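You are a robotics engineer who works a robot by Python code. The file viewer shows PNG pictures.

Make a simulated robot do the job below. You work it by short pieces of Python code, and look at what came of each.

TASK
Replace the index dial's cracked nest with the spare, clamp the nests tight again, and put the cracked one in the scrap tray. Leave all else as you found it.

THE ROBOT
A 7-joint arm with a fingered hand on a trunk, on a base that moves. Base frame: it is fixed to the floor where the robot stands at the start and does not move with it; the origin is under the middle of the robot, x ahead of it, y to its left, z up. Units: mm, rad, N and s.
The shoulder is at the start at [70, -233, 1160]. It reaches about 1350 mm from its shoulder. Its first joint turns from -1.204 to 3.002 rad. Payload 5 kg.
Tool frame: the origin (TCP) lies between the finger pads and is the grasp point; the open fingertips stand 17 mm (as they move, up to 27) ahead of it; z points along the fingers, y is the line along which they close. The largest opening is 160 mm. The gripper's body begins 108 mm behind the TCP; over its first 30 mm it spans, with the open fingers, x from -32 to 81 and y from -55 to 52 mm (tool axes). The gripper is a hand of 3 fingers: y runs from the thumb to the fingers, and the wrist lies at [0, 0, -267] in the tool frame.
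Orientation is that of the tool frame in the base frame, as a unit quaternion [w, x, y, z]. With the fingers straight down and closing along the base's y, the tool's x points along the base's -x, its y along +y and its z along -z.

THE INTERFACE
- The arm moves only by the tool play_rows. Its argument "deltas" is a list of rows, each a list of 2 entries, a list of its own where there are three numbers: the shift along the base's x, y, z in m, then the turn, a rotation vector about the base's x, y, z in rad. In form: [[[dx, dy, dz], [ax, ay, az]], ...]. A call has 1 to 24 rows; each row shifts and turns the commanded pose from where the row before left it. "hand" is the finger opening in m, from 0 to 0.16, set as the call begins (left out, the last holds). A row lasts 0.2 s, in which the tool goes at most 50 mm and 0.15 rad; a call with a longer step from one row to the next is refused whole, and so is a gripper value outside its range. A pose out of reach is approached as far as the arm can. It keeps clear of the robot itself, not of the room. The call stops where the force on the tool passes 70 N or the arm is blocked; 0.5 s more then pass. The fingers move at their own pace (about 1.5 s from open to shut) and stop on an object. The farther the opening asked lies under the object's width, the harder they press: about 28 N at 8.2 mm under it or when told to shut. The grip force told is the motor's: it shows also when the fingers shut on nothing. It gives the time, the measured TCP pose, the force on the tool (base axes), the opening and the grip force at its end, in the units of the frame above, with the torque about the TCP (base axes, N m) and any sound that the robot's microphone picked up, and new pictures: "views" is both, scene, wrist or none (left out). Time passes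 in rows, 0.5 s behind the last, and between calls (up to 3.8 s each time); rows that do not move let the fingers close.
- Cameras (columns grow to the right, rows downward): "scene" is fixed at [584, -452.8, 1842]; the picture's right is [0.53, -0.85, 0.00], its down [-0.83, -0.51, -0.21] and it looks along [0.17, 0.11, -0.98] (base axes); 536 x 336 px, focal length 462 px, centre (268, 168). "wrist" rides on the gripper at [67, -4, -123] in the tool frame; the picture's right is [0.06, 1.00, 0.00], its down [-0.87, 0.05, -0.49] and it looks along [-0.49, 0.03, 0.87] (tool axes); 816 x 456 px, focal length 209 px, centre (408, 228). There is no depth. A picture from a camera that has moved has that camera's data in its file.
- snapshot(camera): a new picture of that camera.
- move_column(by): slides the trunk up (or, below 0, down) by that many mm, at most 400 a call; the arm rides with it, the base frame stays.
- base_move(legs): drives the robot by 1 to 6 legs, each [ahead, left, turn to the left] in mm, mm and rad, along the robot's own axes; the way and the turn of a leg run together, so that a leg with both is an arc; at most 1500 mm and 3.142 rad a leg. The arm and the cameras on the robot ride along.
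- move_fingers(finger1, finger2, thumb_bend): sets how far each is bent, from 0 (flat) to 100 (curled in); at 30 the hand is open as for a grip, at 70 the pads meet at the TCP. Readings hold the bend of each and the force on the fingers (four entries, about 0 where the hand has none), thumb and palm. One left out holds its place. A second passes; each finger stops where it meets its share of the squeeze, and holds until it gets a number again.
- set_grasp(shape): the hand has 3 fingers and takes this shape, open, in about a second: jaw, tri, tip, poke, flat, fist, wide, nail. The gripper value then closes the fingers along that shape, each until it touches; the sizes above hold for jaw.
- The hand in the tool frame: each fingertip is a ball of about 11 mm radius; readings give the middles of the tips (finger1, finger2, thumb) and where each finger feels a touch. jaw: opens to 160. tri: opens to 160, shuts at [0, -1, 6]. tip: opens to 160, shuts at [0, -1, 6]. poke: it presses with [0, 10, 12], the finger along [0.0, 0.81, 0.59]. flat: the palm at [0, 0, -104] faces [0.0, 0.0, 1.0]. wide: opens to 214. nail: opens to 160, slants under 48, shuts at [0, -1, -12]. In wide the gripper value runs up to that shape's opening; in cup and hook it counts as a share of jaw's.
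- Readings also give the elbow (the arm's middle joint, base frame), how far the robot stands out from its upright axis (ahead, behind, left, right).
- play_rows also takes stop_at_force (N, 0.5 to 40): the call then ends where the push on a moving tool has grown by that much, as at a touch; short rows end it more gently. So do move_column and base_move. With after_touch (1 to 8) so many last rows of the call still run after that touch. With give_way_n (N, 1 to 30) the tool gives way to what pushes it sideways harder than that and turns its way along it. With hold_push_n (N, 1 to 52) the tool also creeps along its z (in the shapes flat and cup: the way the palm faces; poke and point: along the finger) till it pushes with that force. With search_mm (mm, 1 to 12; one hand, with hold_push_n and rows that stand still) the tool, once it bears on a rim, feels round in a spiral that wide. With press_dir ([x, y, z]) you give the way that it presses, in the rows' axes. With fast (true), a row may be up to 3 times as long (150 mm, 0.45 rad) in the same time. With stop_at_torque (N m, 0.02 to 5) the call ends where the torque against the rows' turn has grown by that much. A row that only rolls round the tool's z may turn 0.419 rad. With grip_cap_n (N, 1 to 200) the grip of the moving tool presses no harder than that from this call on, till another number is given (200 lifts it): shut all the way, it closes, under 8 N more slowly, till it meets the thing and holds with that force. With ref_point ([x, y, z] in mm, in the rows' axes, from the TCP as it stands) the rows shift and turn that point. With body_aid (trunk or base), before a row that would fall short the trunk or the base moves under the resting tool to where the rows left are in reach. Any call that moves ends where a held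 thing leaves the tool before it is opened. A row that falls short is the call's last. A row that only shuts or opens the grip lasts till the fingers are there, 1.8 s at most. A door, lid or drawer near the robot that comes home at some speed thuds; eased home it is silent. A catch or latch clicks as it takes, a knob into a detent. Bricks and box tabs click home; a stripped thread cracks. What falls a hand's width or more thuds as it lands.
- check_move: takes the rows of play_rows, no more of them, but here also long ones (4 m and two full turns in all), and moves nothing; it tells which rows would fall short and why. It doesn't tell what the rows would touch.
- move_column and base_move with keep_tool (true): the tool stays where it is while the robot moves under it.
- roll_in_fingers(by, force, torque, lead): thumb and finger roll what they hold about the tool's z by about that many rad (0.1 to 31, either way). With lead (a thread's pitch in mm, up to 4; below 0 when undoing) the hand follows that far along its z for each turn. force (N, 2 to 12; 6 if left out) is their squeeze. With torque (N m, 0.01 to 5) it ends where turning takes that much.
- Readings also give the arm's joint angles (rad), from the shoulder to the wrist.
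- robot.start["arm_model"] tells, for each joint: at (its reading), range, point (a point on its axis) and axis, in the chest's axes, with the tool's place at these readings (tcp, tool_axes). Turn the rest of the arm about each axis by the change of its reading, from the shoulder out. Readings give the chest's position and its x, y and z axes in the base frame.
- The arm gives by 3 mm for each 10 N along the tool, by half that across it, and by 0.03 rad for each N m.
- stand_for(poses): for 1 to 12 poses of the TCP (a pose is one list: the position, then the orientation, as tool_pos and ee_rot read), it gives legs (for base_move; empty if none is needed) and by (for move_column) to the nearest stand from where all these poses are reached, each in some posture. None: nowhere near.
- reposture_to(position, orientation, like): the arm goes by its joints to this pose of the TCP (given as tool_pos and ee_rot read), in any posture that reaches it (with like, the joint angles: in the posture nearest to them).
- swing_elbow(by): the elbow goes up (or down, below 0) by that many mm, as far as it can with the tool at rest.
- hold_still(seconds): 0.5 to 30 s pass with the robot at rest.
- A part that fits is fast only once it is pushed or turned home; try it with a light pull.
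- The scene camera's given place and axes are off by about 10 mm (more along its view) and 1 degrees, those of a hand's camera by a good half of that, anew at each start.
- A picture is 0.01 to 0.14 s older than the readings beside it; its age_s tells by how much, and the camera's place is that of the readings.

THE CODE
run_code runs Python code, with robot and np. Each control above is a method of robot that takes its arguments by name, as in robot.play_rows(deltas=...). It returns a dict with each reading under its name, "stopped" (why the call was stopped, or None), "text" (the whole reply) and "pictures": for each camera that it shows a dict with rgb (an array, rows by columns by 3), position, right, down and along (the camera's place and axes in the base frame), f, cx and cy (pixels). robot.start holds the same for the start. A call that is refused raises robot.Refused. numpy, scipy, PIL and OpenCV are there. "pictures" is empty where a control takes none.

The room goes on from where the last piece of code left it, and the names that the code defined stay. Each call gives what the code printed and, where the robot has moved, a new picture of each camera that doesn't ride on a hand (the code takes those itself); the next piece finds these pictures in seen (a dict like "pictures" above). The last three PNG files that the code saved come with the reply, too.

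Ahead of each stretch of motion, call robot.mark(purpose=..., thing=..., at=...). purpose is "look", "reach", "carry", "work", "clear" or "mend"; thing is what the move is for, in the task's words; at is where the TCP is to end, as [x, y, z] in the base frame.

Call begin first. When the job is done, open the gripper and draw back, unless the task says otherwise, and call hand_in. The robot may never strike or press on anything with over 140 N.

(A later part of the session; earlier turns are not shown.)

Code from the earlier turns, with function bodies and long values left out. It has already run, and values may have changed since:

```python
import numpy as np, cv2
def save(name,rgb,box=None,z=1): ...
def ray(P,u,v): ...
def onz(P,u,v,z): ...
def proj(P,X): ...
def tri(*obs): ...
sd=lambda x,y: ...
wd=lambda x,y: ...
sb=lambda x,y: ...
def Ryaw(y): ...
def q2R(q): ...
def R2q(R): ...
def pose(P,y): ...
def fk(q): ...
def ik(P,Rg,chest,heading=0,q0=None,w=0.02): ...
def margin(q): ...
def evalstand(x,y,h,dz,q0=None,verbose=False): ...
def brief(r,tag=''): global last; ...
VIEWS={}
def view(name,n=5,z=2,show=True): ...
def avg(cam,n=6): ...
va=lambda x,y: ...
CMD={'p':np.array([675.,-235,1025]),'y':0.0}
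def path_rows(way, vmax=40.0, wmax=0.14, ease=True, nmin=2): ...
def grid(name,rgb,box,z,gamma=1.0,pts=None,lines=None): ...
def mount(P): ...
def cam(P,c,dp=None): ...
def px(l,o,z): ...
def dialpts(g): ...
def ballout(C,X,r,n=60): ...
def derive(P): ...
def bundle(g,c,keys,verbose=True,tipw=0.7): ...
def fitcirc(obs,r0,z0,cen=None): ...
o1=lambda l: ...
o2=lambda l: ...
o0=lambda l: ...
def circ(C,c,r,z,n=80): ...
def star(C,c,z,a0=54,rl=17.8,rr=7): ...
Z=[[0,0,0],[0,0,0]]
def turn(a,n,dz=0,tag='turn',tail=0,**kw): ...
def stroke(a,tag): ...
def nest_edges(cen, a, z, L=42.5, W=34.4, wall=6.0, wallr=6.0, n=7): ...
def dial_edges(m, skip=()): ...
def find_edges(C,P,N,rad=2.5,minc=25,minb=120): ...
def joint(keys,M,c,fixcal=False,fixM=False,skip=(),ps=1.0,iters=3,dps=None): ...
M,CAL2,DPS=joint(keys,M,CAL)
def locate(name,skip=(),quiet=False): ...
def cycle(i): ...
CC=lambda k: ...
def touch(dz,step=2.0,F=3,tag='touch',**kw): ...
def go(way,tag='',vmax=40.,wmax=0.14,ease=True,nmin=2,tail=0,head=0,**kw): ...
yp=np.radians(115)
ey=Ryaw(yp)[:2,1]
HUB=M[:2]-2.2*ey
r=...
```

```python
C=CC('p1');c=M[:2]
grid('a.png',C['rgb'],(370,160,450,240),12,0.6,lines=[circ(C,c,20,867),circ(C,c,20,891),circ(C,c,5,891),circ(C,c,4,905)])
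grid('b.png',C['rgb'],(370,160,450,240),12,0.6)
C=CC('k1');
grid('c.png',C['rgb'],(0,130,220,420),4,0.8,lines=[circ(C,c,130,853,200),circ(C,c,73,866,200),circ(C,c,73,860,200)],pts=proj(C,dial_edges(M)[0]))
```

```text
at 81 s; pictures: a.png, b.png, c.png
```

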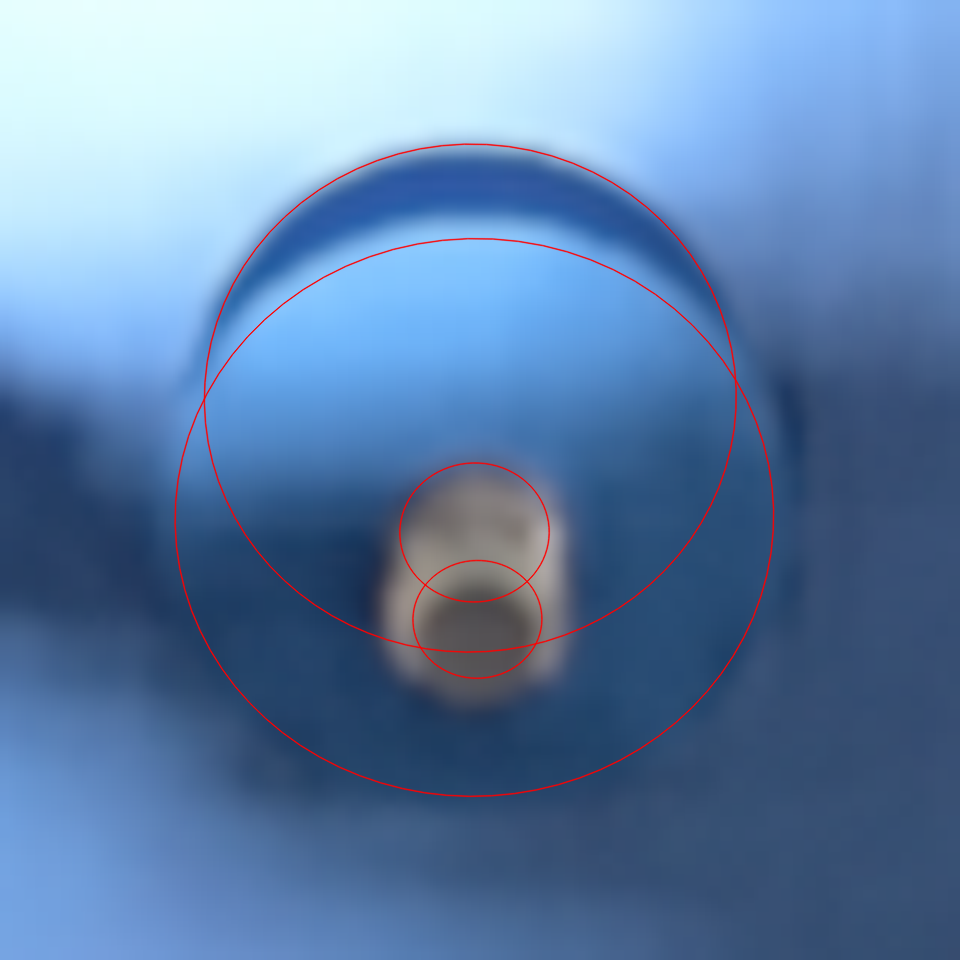

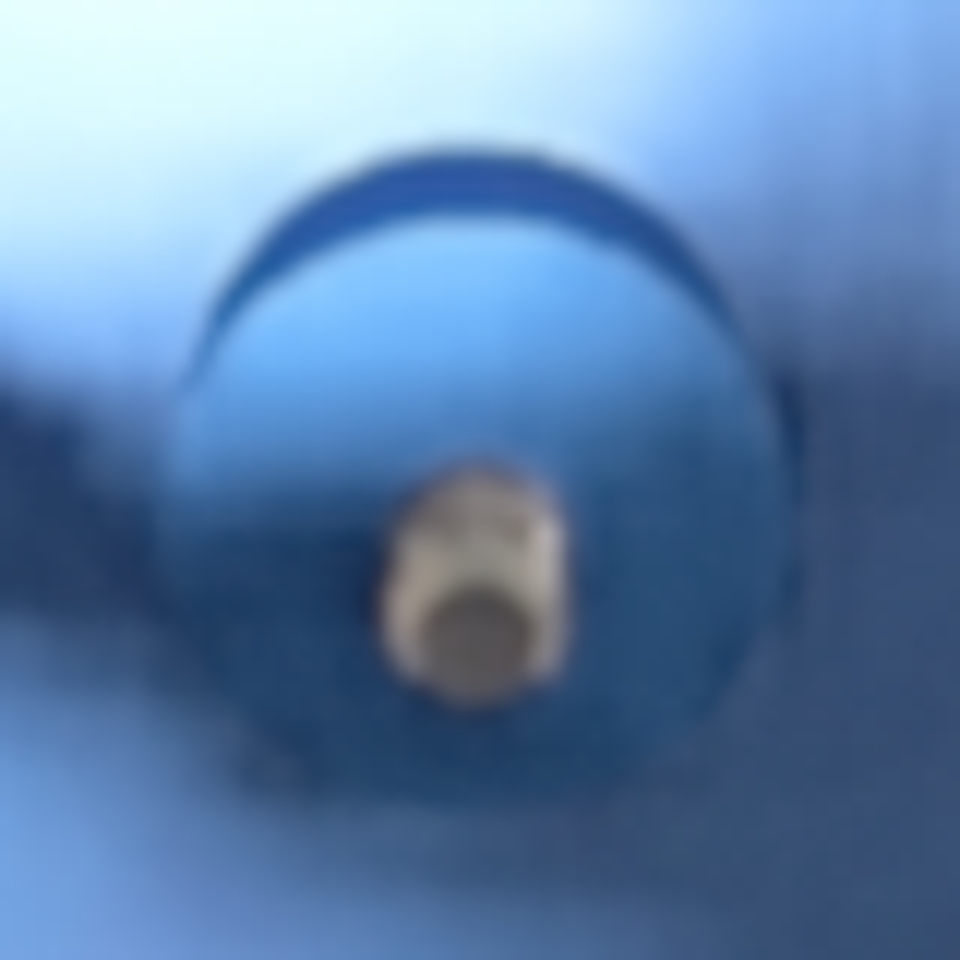

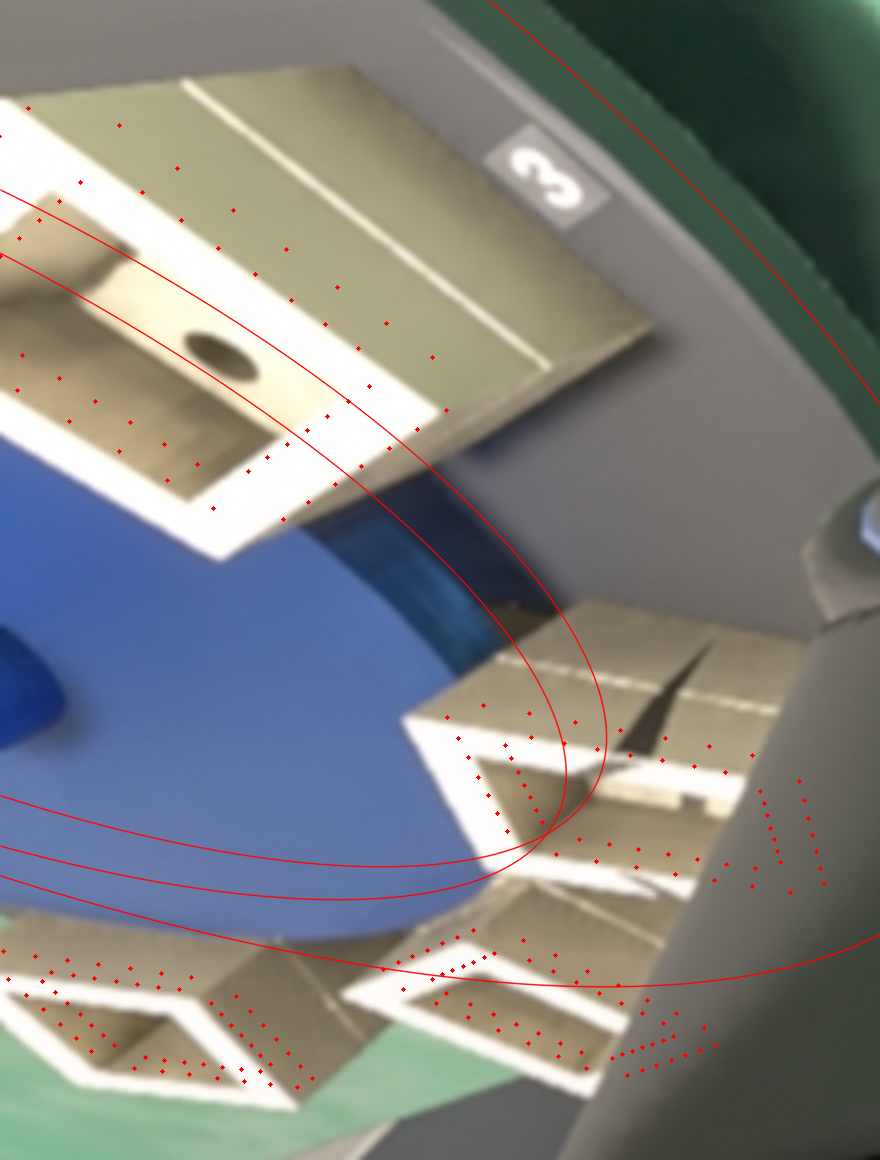

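```python
for nm,k in(('a.png','k2'),('b.png','k3')):
    C=CC(k)
    grid(nm,C['rgb'],(0,130,220,440),4,0.8,lines=[circ(C,c,130,853,200),circ(C,c,73,866,200)],pts=proj(C,dial_edges(M)[0]))
C=CC('w0');grid('c.png',C['rgb'],(640,180,816,330),6,0.8,lines=[circ(C,c,130,853,200),circ(C,c,73,866,200)],pts=proj(C,dial_edges(M,)[0]))
```

```text
at 81 s; pictures: a.png, b.png, c.png
```

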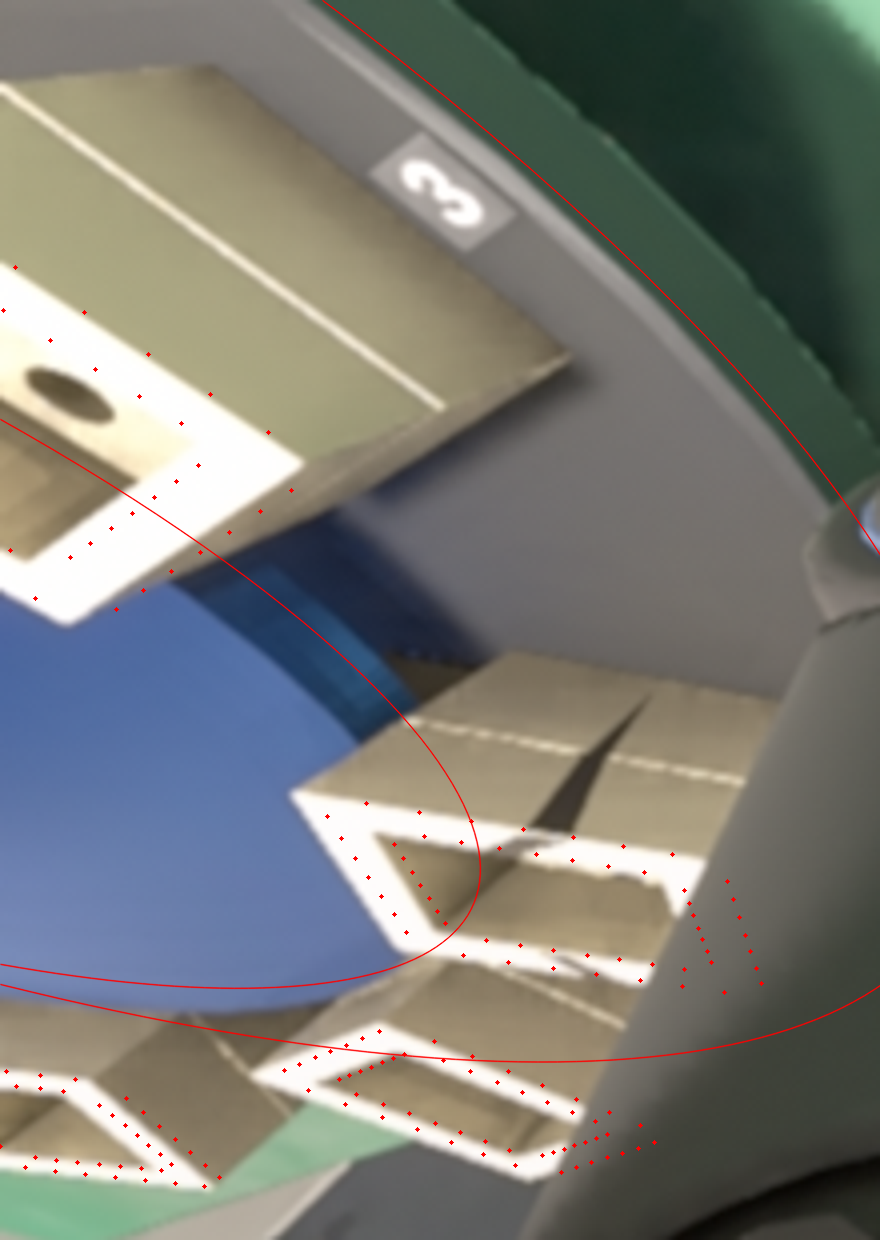

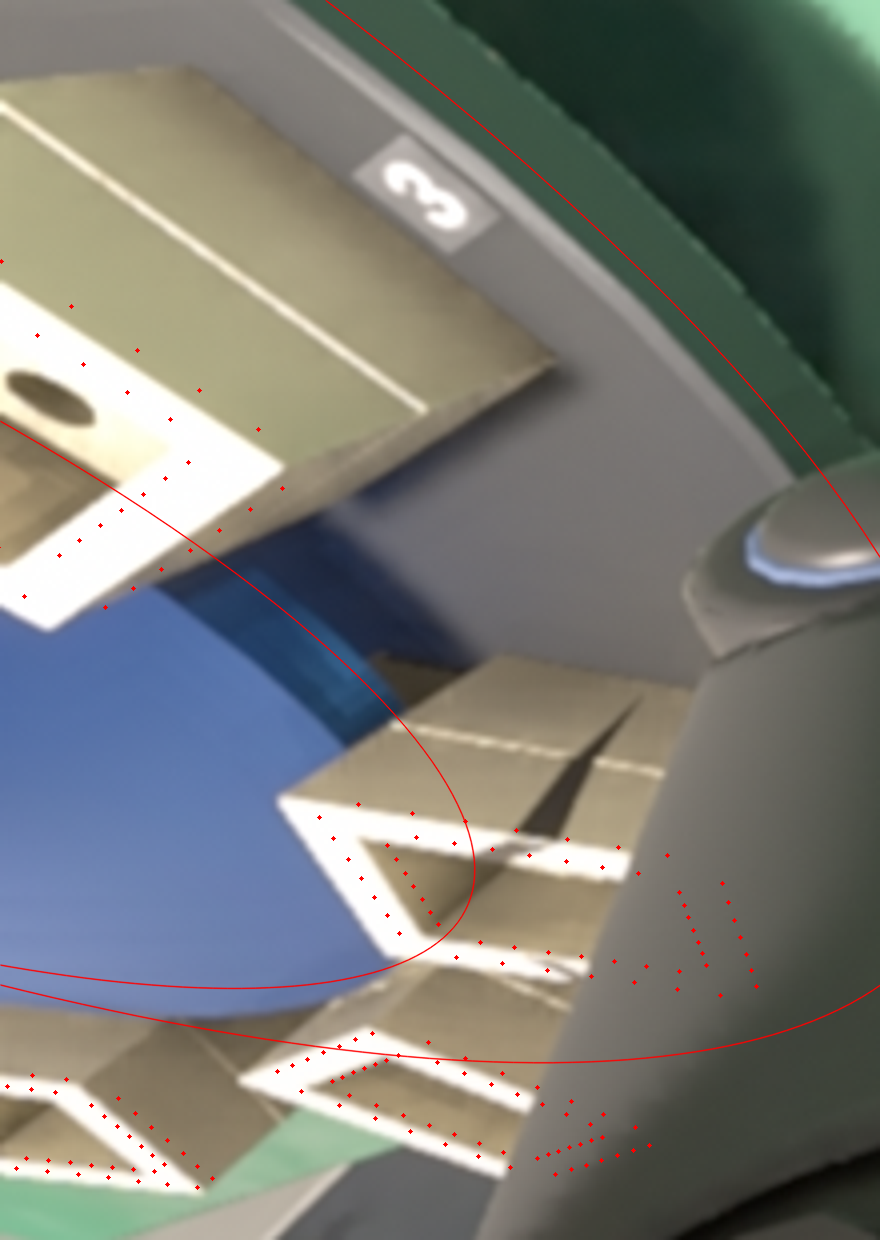

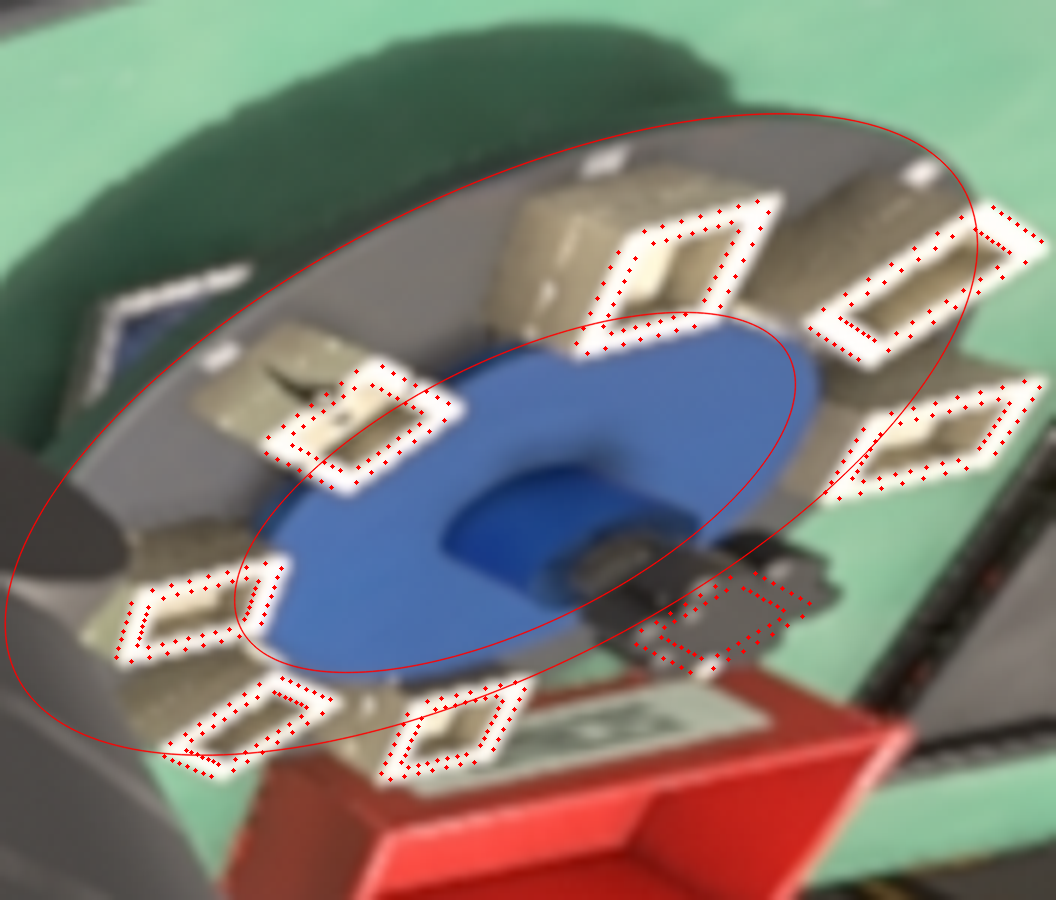

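```python
r=go([(CMD['p']+[0.5,0,-38.7],yp)],'down',vmax=18)
view('p2',3,show=False);locate('p2')
r=robot.play_rows(deltas=[Z],hand=0.0);brief(r,'grip')
view('p3');locate('p3')
```

```text
down t 82.3 pos [710.9, -155.2, 890.2] yaw 2.006 zax [-0.001 -0.002 -1.   ] F [0.0, 0.3, 0.7] T [0.04, 0.01, -0.02] w 63.3 gf 0.0 stop None
   tips [[14.5, 42.1, 6.1], [-15.2, 41.6, 5.7], [0.3, -44.3, 5.5]] ff [0.0, 0.0, 0.0, 0.1, 0.1, 0.0] q [2.073, 0.579, -2.068, 1.965, -1.222, 0.3, -0.674] {"joints allow a turn about the tool's z of": [3.665, -2.443]}
  fit p2 n 291 [ 709.92 -154.89  889.9 ] zax [ 0.0005 -0.0043] yaw 2.0098 med 0.11
grip t 84.0 pos [711.2, -155.0, 890.0] yaw 2.006 zax [-0.001 -0.002 -1.   ] F [-0.2, 0.6, -1.0] T [0.0, 0.09, -0.01] w 31.2 gf 28.0 stop None
   tips [[14.5, 25.4, 6.5], [-15.3, 25.6, 5.9], [-0.4, -25.9, 4.0]] ff [9.4, 9.3, 0.0, 0.0, 19.3, 0.0] q [2.073, 0.579, -2.068, 1.963, -1.222, 0.3, -0.674] {'mean force': [0.13, 0.01, 0.17], 'touch': [[11.7, 18.0, 6.5], [-11.8, 18.5, 5.9], [0.1, -18.9, 2.9]], "joints allow a turn about the tool's z of": [3.665, -2.443]}
  fit p3 n 283 [ 710.32 -154.7   889.56] zax [ 0.0018 -0.0033] yaw 2.0097 med 0.1
at 84 s; pictures: scene, p3.png
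```

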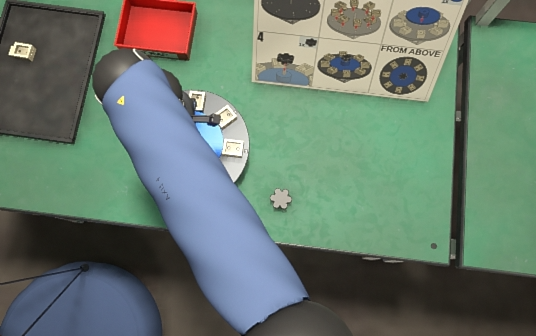

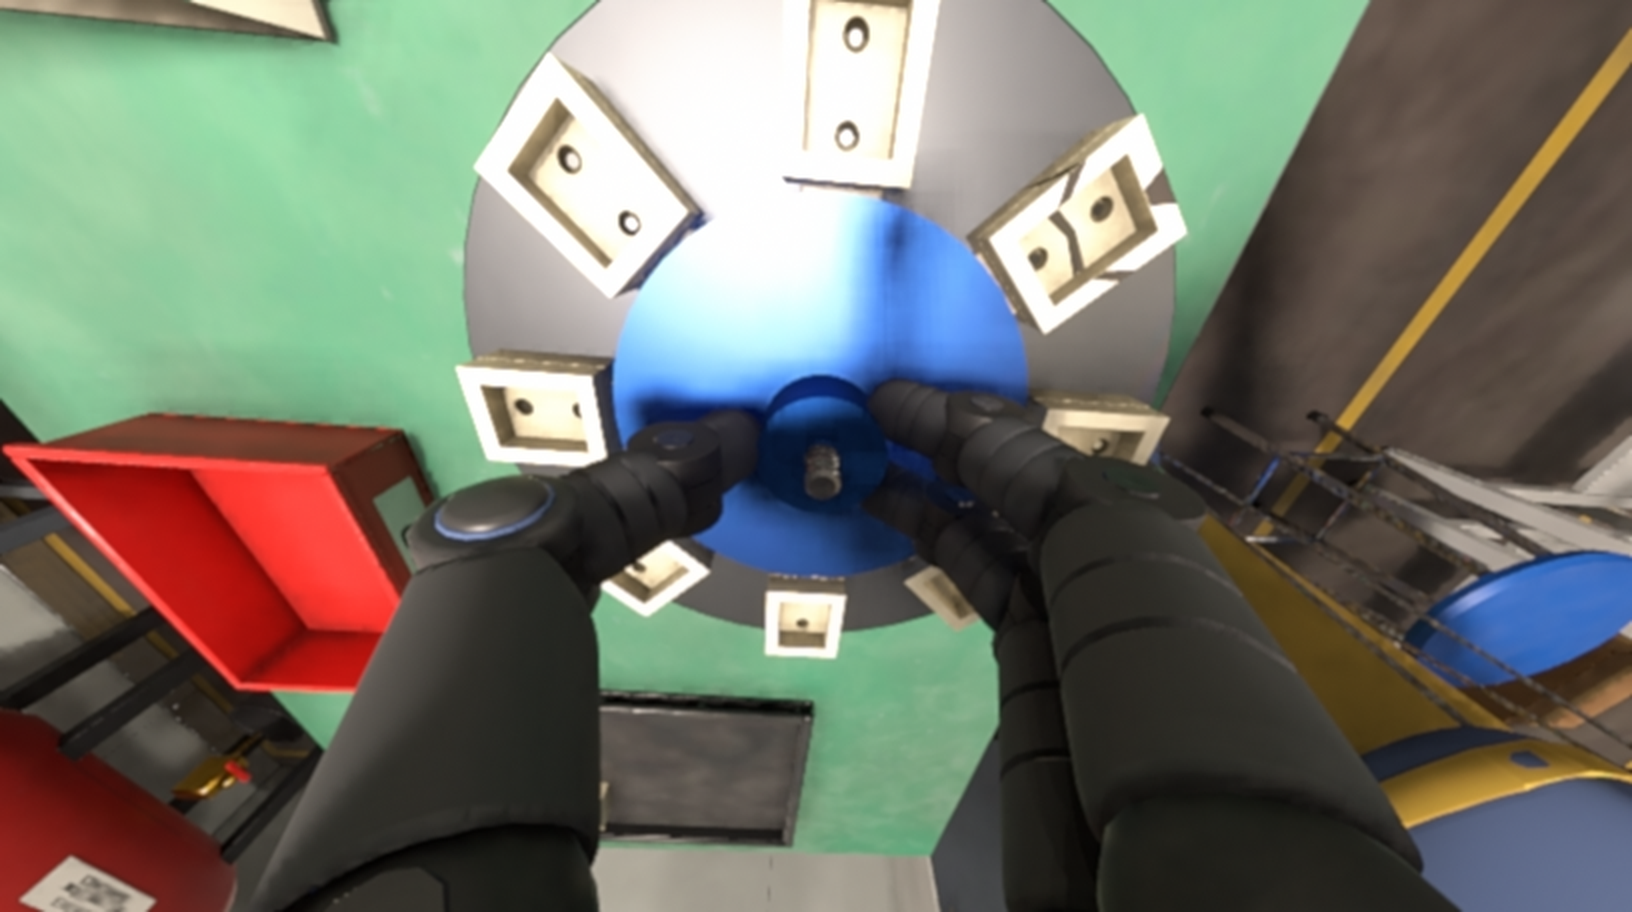

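```python
PLATE=dict(p=VIEWS['p3']['fit_pos'].copy(),y=yp)
robot.mark(purpose='carry',thing='clamp plate: set aside on the table',at=[840,-360,828])
r=go([(CMD['p']+[0,0,58],yp)],'lift',vmax=6,ease=False,stop_at_force=15)
view('p4');locate('p4')
```

```text
lift t 86.6 pos [711.5, -153.9, 947.0] yaw 2.006 zax [ 0. -0. -1.] F [-0.1, 0.4, -3.3] T [-0.02, 0.0, 0.0] w 29.9 gf 27.7 stop None
   tips [[14.5, 25.4, 6.5], [-15.3, 25.6, 5.9], [-1.0, -25.2, 3.9]] ff [12.3, 12.0, 0.0, 0.1, 23.7, 0.0] q [2.145, 0.579, -2.042, 1.951, -1.267, 0.382, -0.689] {'touch': [[12.4, 17.7, 5.7], [-12.4, 18.8, 5.6], [0.2, -18.6, 3.6]], "joints allow a turn about the tool's z of": [3.665, -2.443]}
  fit p4 n 152 [ 711.23 -154.71  946.09] zax [ 0.0027 -0.0025] yaw 2.0096 med 0.12
at 87 s; pictures: scene, p4.png
```

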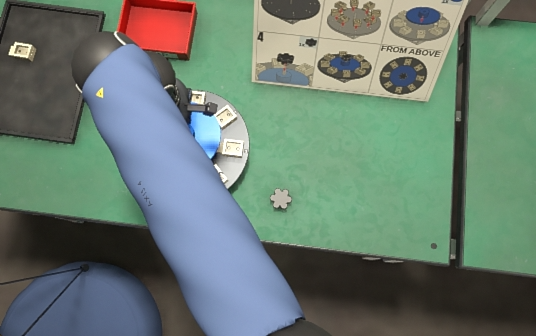

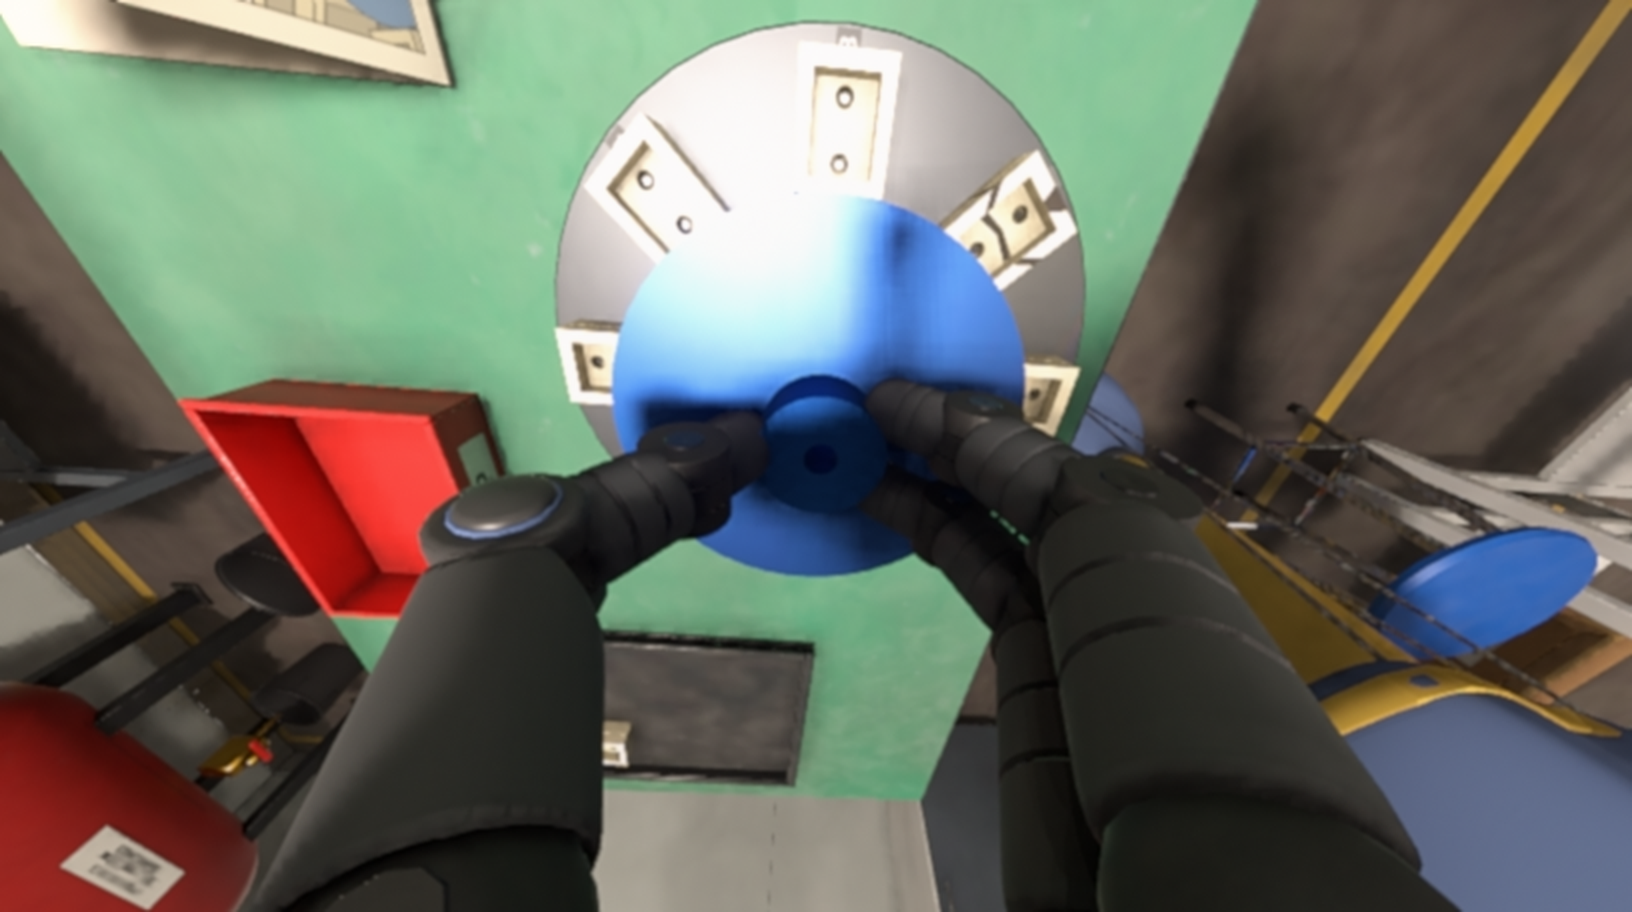

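```python
y1=np.radians(95)
r=go([([735,-195,952],np.radians(111)),([825,-335,938],np.radians(99)),([843,-360,895],np.radians(96)),([845,-362,840],y1)],'carry',vmax=30)
if not r['stopped']:
    r=touch(-20,2.5,5)
    view('p5');print(derive(VIEWS['p5'])['tool_pos'])
```

```text
carry t 89.5 pos [845.6, -364.3, 839.5] yaw 1.654 zax [-0.003 -0.    -1.   ] F [-0.1, -0.4, -3.4] T [0.01, -0.01, -0.03] w 29.9 gf 28.3 stop None
   tips [[14.5, 25.4, 6.5], [-15.3, 25.6, 5.9], [-1.0, -25.2, 3.9]] ff [12.3, 12.4, 0.0, 0.0, 23.6, 0.1] q [2.011, 0.703, -2.213, 1.571, -1.225, 0.326, -0.838] {'touch': [[11.5, 17.9, 7.1], [-11.3, 18.1, 5.5], [0.0, -18.6, 3.4]], "joints allow a turn about the tool's z of": [3.84, -2.269]}
touch t 91.7 pos [844.7, -361.1, 825.8] yaw 1.654 zax [-0.003 -0.    -1.   ] F [0.0, -0.5, -0.4] T [-0.01, 0.02, -0.02] w 29.6 gf 28.3 stop stopped in row 8: the force on the tool changed by as much as was asked; the commanded pose now lies on the row's line, as far along as the tool got
   tips [[14.5, 25.4, 6.5], [-15.3, 25.6, 5.9], [-1.0, -25.2, 3.9]] ff [13.5, 13.7, 0.0, 0.0, 26.3, 0.0] q [1.991, 0.702, -2.21, 1.571, -1.215, 0.311, -0.834] {'touch': [[12.1, 18.1, 5.9], [-11.6, 18.1, 5.5], [0.3, -19.4, 4.1]], "joints allow a turn about the tool's z of": [3.84, -2.269], 'stopped in row 8': "the force on the tool changed by as much as was asked; the commanded pose now lies on the row's line, as far along as the tool got"}
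[ 845.25883585 -362.09386664  826.14297461]
at 92 s; pictures: scene, p5.png
```

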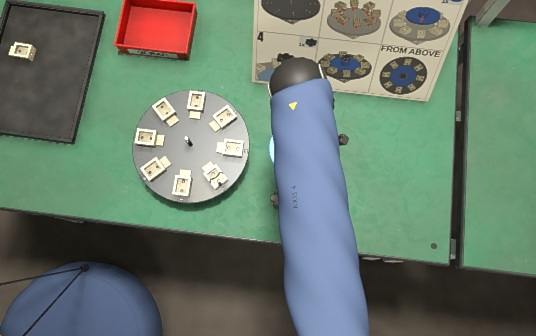

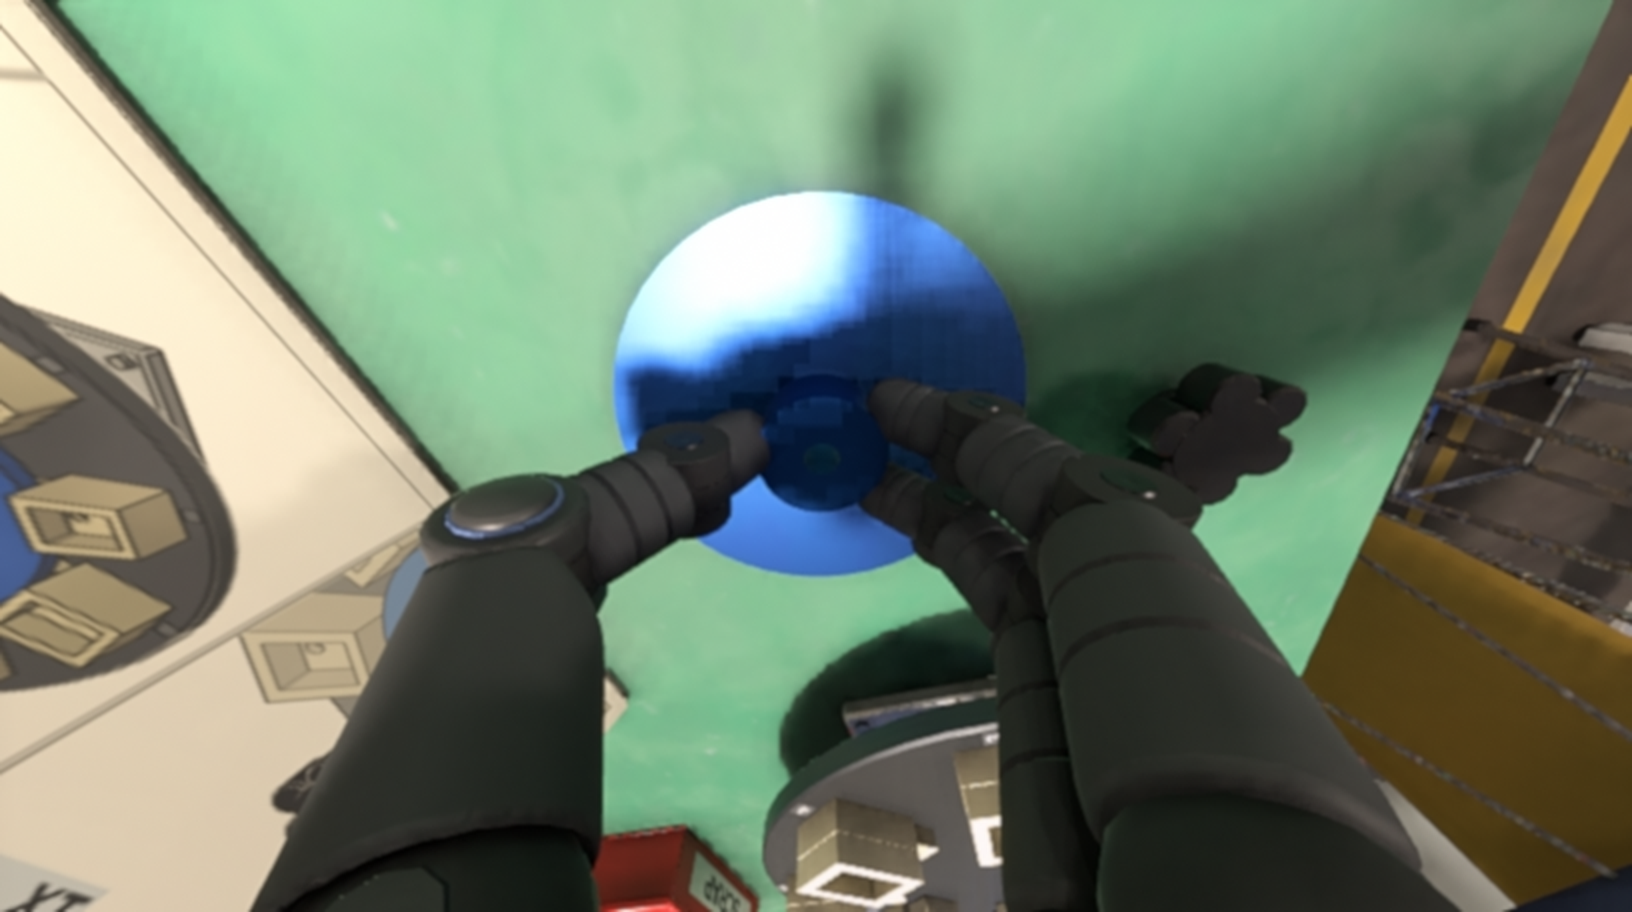

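```python
PLATE['park']=np.array([845.0,-361.8,826.0]);PLATE['ypark']=y1
CMD['p']=PLATE['park'].copy()
TH=M[2];er=np.array([np.cos(TH),np.sin(TH)]);NC=M[:2]+M[4]*er;yn=TH+np.pi
GN=NC+2*er;print(NC,GN,np.degrees(yn))
robot.mark(purpose='clear',thing='clamp plate',at=[845,-362,870])
r=robot.play_rows(deltas=[Z],hand=0.056);brief(r,'open')
view('p6',show=False);print(derive(VIEWS['p6'])['tool_pos'])
robot.mark(purpose='reach',thing='cracked nest',at=[float(GN[0]),float(GN[1]),876])
r=go([([845,-362,868],y1),([800,-335,915],np.radians(88)),([695,-260,922],np.radians(73)),([GN[0],GN[1],908],yn)],'to nest',vmax=32)
view('n1');locate('n1')
```

```text
[ 675.63401418 -245.91872979] [ 674.95244467 -247.79901248] 70.07530733923062
open t 92.8 pos [844.9, -362.8, 825.6] yaw 1.654 zax [-0.003 -0.    -1.   ] F [0.0, 1.3, 0.0] T [0.0, -0.04, -0.01] w 55.6 gf 0.0 stop None
   tips [[15.2, 37.5, 6.9], [-15.0, 37.7, 6.3], [0.1, -39.5, 4.8]] ff [0.0, 0.0, 0.1, 0.0, 0.1, 0.1] q [1.99, 0.703, -2.21, 1.573, -1.215, 0.311, -0.834] {'mean force': [0.42, 0.09, 0.67], "joints allow a turn about the tool's z of": [3.84, -2.269]}
[ 845.07900994 -362.84749408  825.15296062]
to nest t 95.3 pos [673.7, -249.7, 906.6] yaw 1.223 zax [ 0.     0.003 -1.   ] F [-0.4, -0.3, -0.7] T [0.0, -0.04, -0.01] w 56.0 gf 0.0 stop None
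   tips [[14.6, 39.3, 6.5], [-15.0, 37.7, 6.3], [0.1, -39.5, 4.8]] ff [0.1, 0.0, 0.1, 0.1, 0.1, 0.0] q [2.15, 0.756, -2.107, 2.063, -1.274, 0.304, 0.019] {"joints allow a turn about the tool's z of": [2.967, -2.967]}
  fit n1 n 240 [ 673.31 -248.69  906.93] zax [-0.004  -0.0036] yaw 1.2297 med 0.11
at 95 s; pictures: scene, n1.png
```

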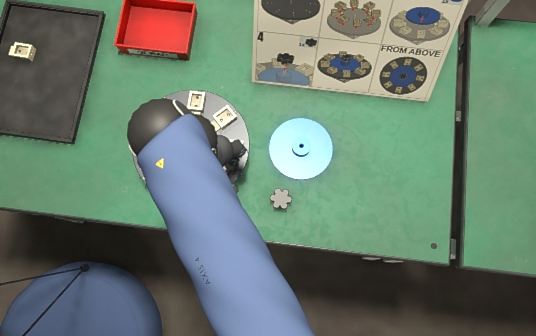

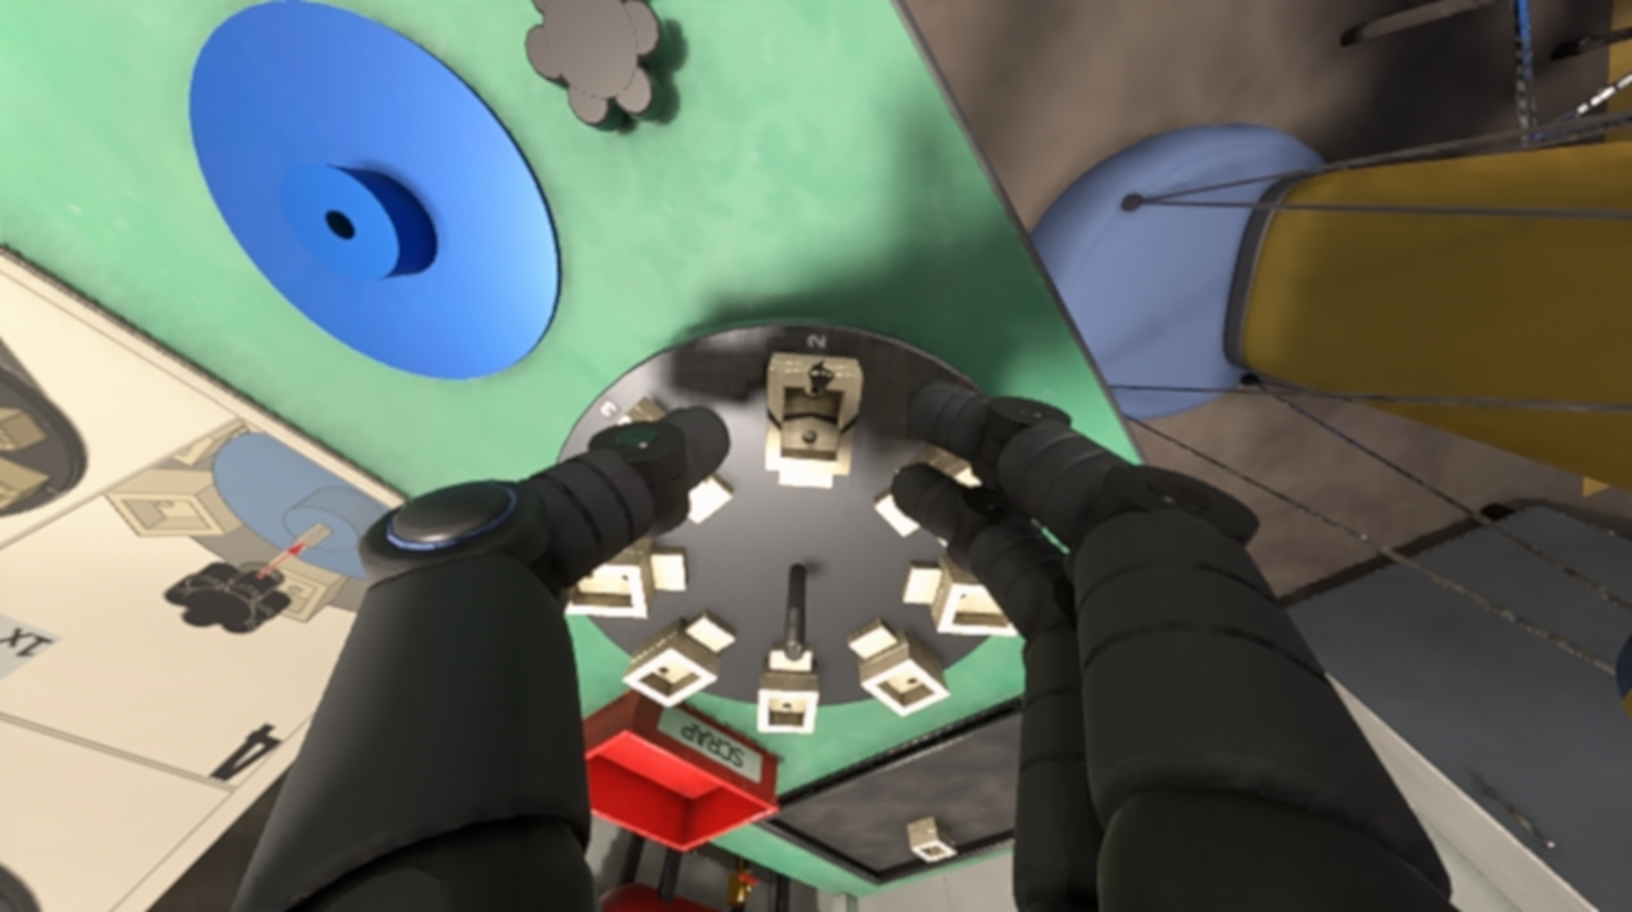

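```python
view('n2',show=False);p,yw=locate('n2')
C=CC('n2');grid('a.png',C['rgb'],(270,150,530,380),5,0.8,pts=proj(C,dial_edges(M)[0]))
```

```text
fit n2 n 239 [ 673.24 -248.63  906.87] zax [-0.0036 -0.0035] yaw 1.2292 med 0.11
at 95 s; pictures: a.png
```

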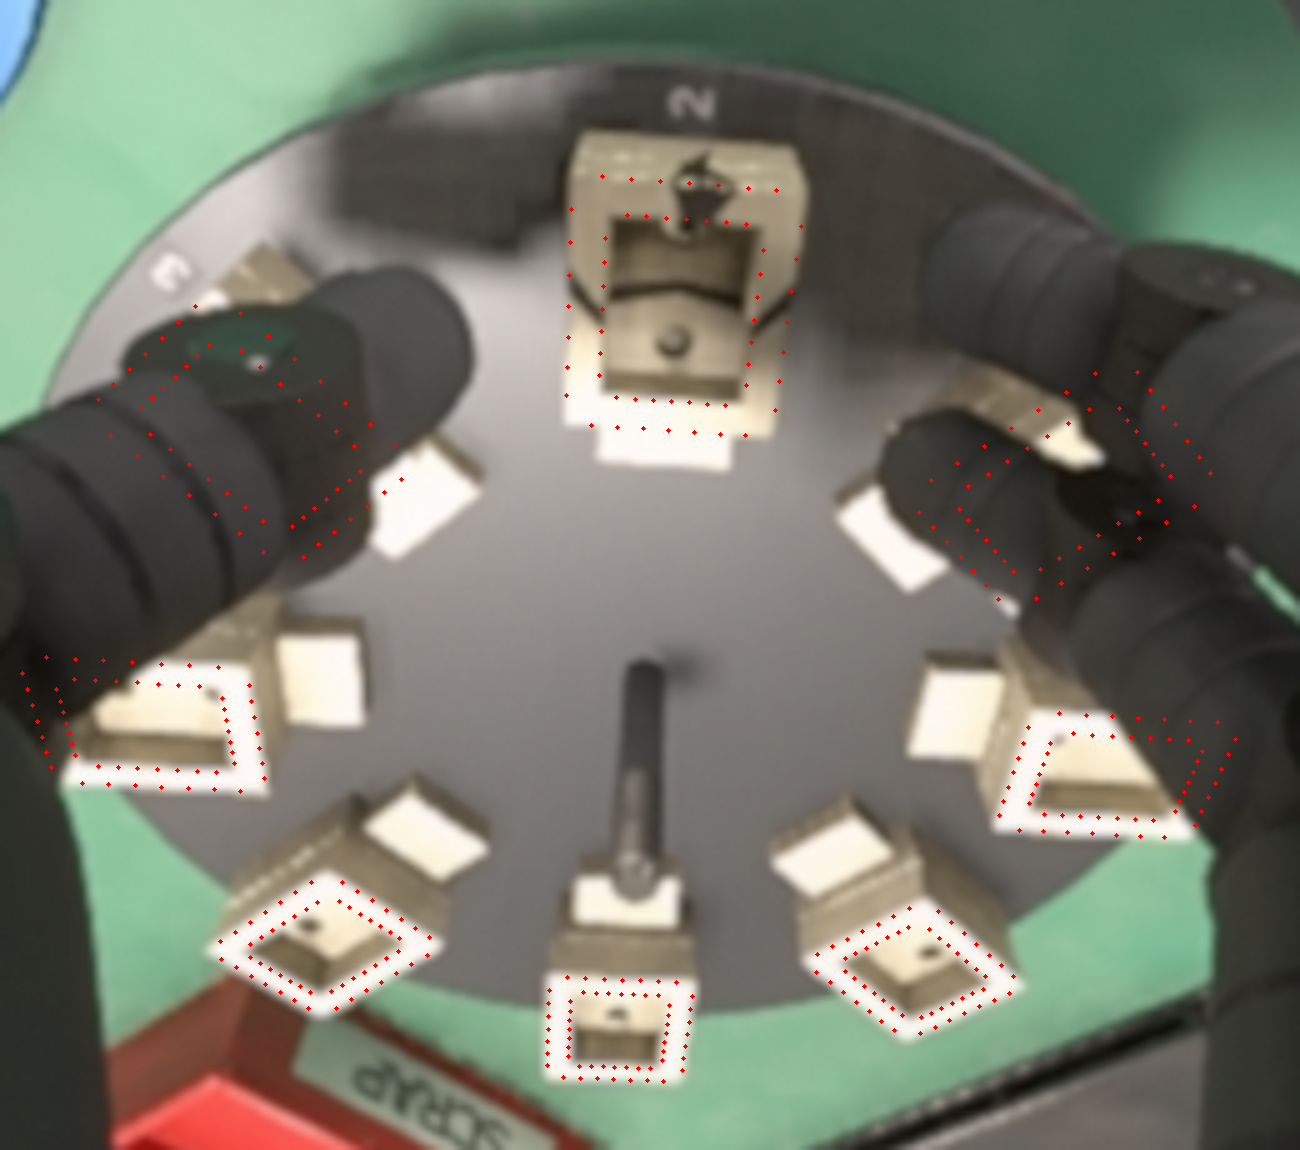

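```python
r=go([([GN[0]+0.4,GN[1]+0.2,876.3],yn-0.003)],'down',vmax=10,hand=0.044,stop_at_force=6)
view('n3',show=False);p,yw=locate('n3');print('err',(p[:2]-GN)@Ryaw(yn)[:2,:2])
if not r['stopped'] and np.abs(p[:2]-GN).max()<1.6:
    r=robot.play_rows(deltas=[Z],hand=0.0);brief(r,'grip')
    view('n4',show=False);locate('n4')
    C=CC('n4');grid('b.png',C['rgb'],(270,150,530,380),5,0.8)
C=CC('n3');grid('a.png',C['rgb'],(270,150,530,380),5,0.8)
```

```text
down t 97.1 pos [675.4, -248.3, 874.9] yaw 1.223 zax [-0.002  0.003 -1.   ] F [0.0, -0.2, 0.3] T [0.0, 0.0, 0.0] w 43.7 gf 0.1 stop None
   tips [[15.0, 31.9, 6.1], [-15.0, 33.0, 6.0], [0.1, -33.6, 4.8]] ff [0.0, 0.0, 0.1, 0.1, 0.0, 0.1] q [2.101, 0.756, -2.114, 2.061, -1.251, 0.257, 0.021] {"joints allow a turn about the tool's z of": [2.967, -2.967]}
  fit n3 n 241 [ 674.79 -249.15  874.47] zax [-0.0071  0.0004] yaw 1.2257 med 0.12
err [ 1.32869513 -0.30676265]
grip t 98.2 pos [675.4, -248.0, 874.7] yaw 1.223 zax [-0.002  0.003 -1.   ] F [0.3, -0.4, 0.0] T [0.01, -0.01, 0.01] w 30.9 gf 28.2 stop None
   tips [[14.7, 25.4, 5.8], [-15.5, 24.2, 6.6], [-0.2, -26.5, 4.1]] ff [11.1, 10.7, 0.1, 0.1, 21.9, 0.0] q [2.101, 0.756, -2.114, 2.061, -1.25, 0.257, 0.021] {'mean force': [-0.15, 0.16, 0.35], 'touch': [[15.0, 16.8, 6.5], [-14.4, 17.2, 6.7], [0.4, -17.0, 3.6]], "joints allow a turn about the tool's z of": [2.967, -2.967]}
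  fit n4 n 217 [ 674.45 -248.34  874.49] zax [-0.0059  0.0019] yaw 1.2254 med 0.11
at 98 s; pictures: scene, b.png, a.png
```

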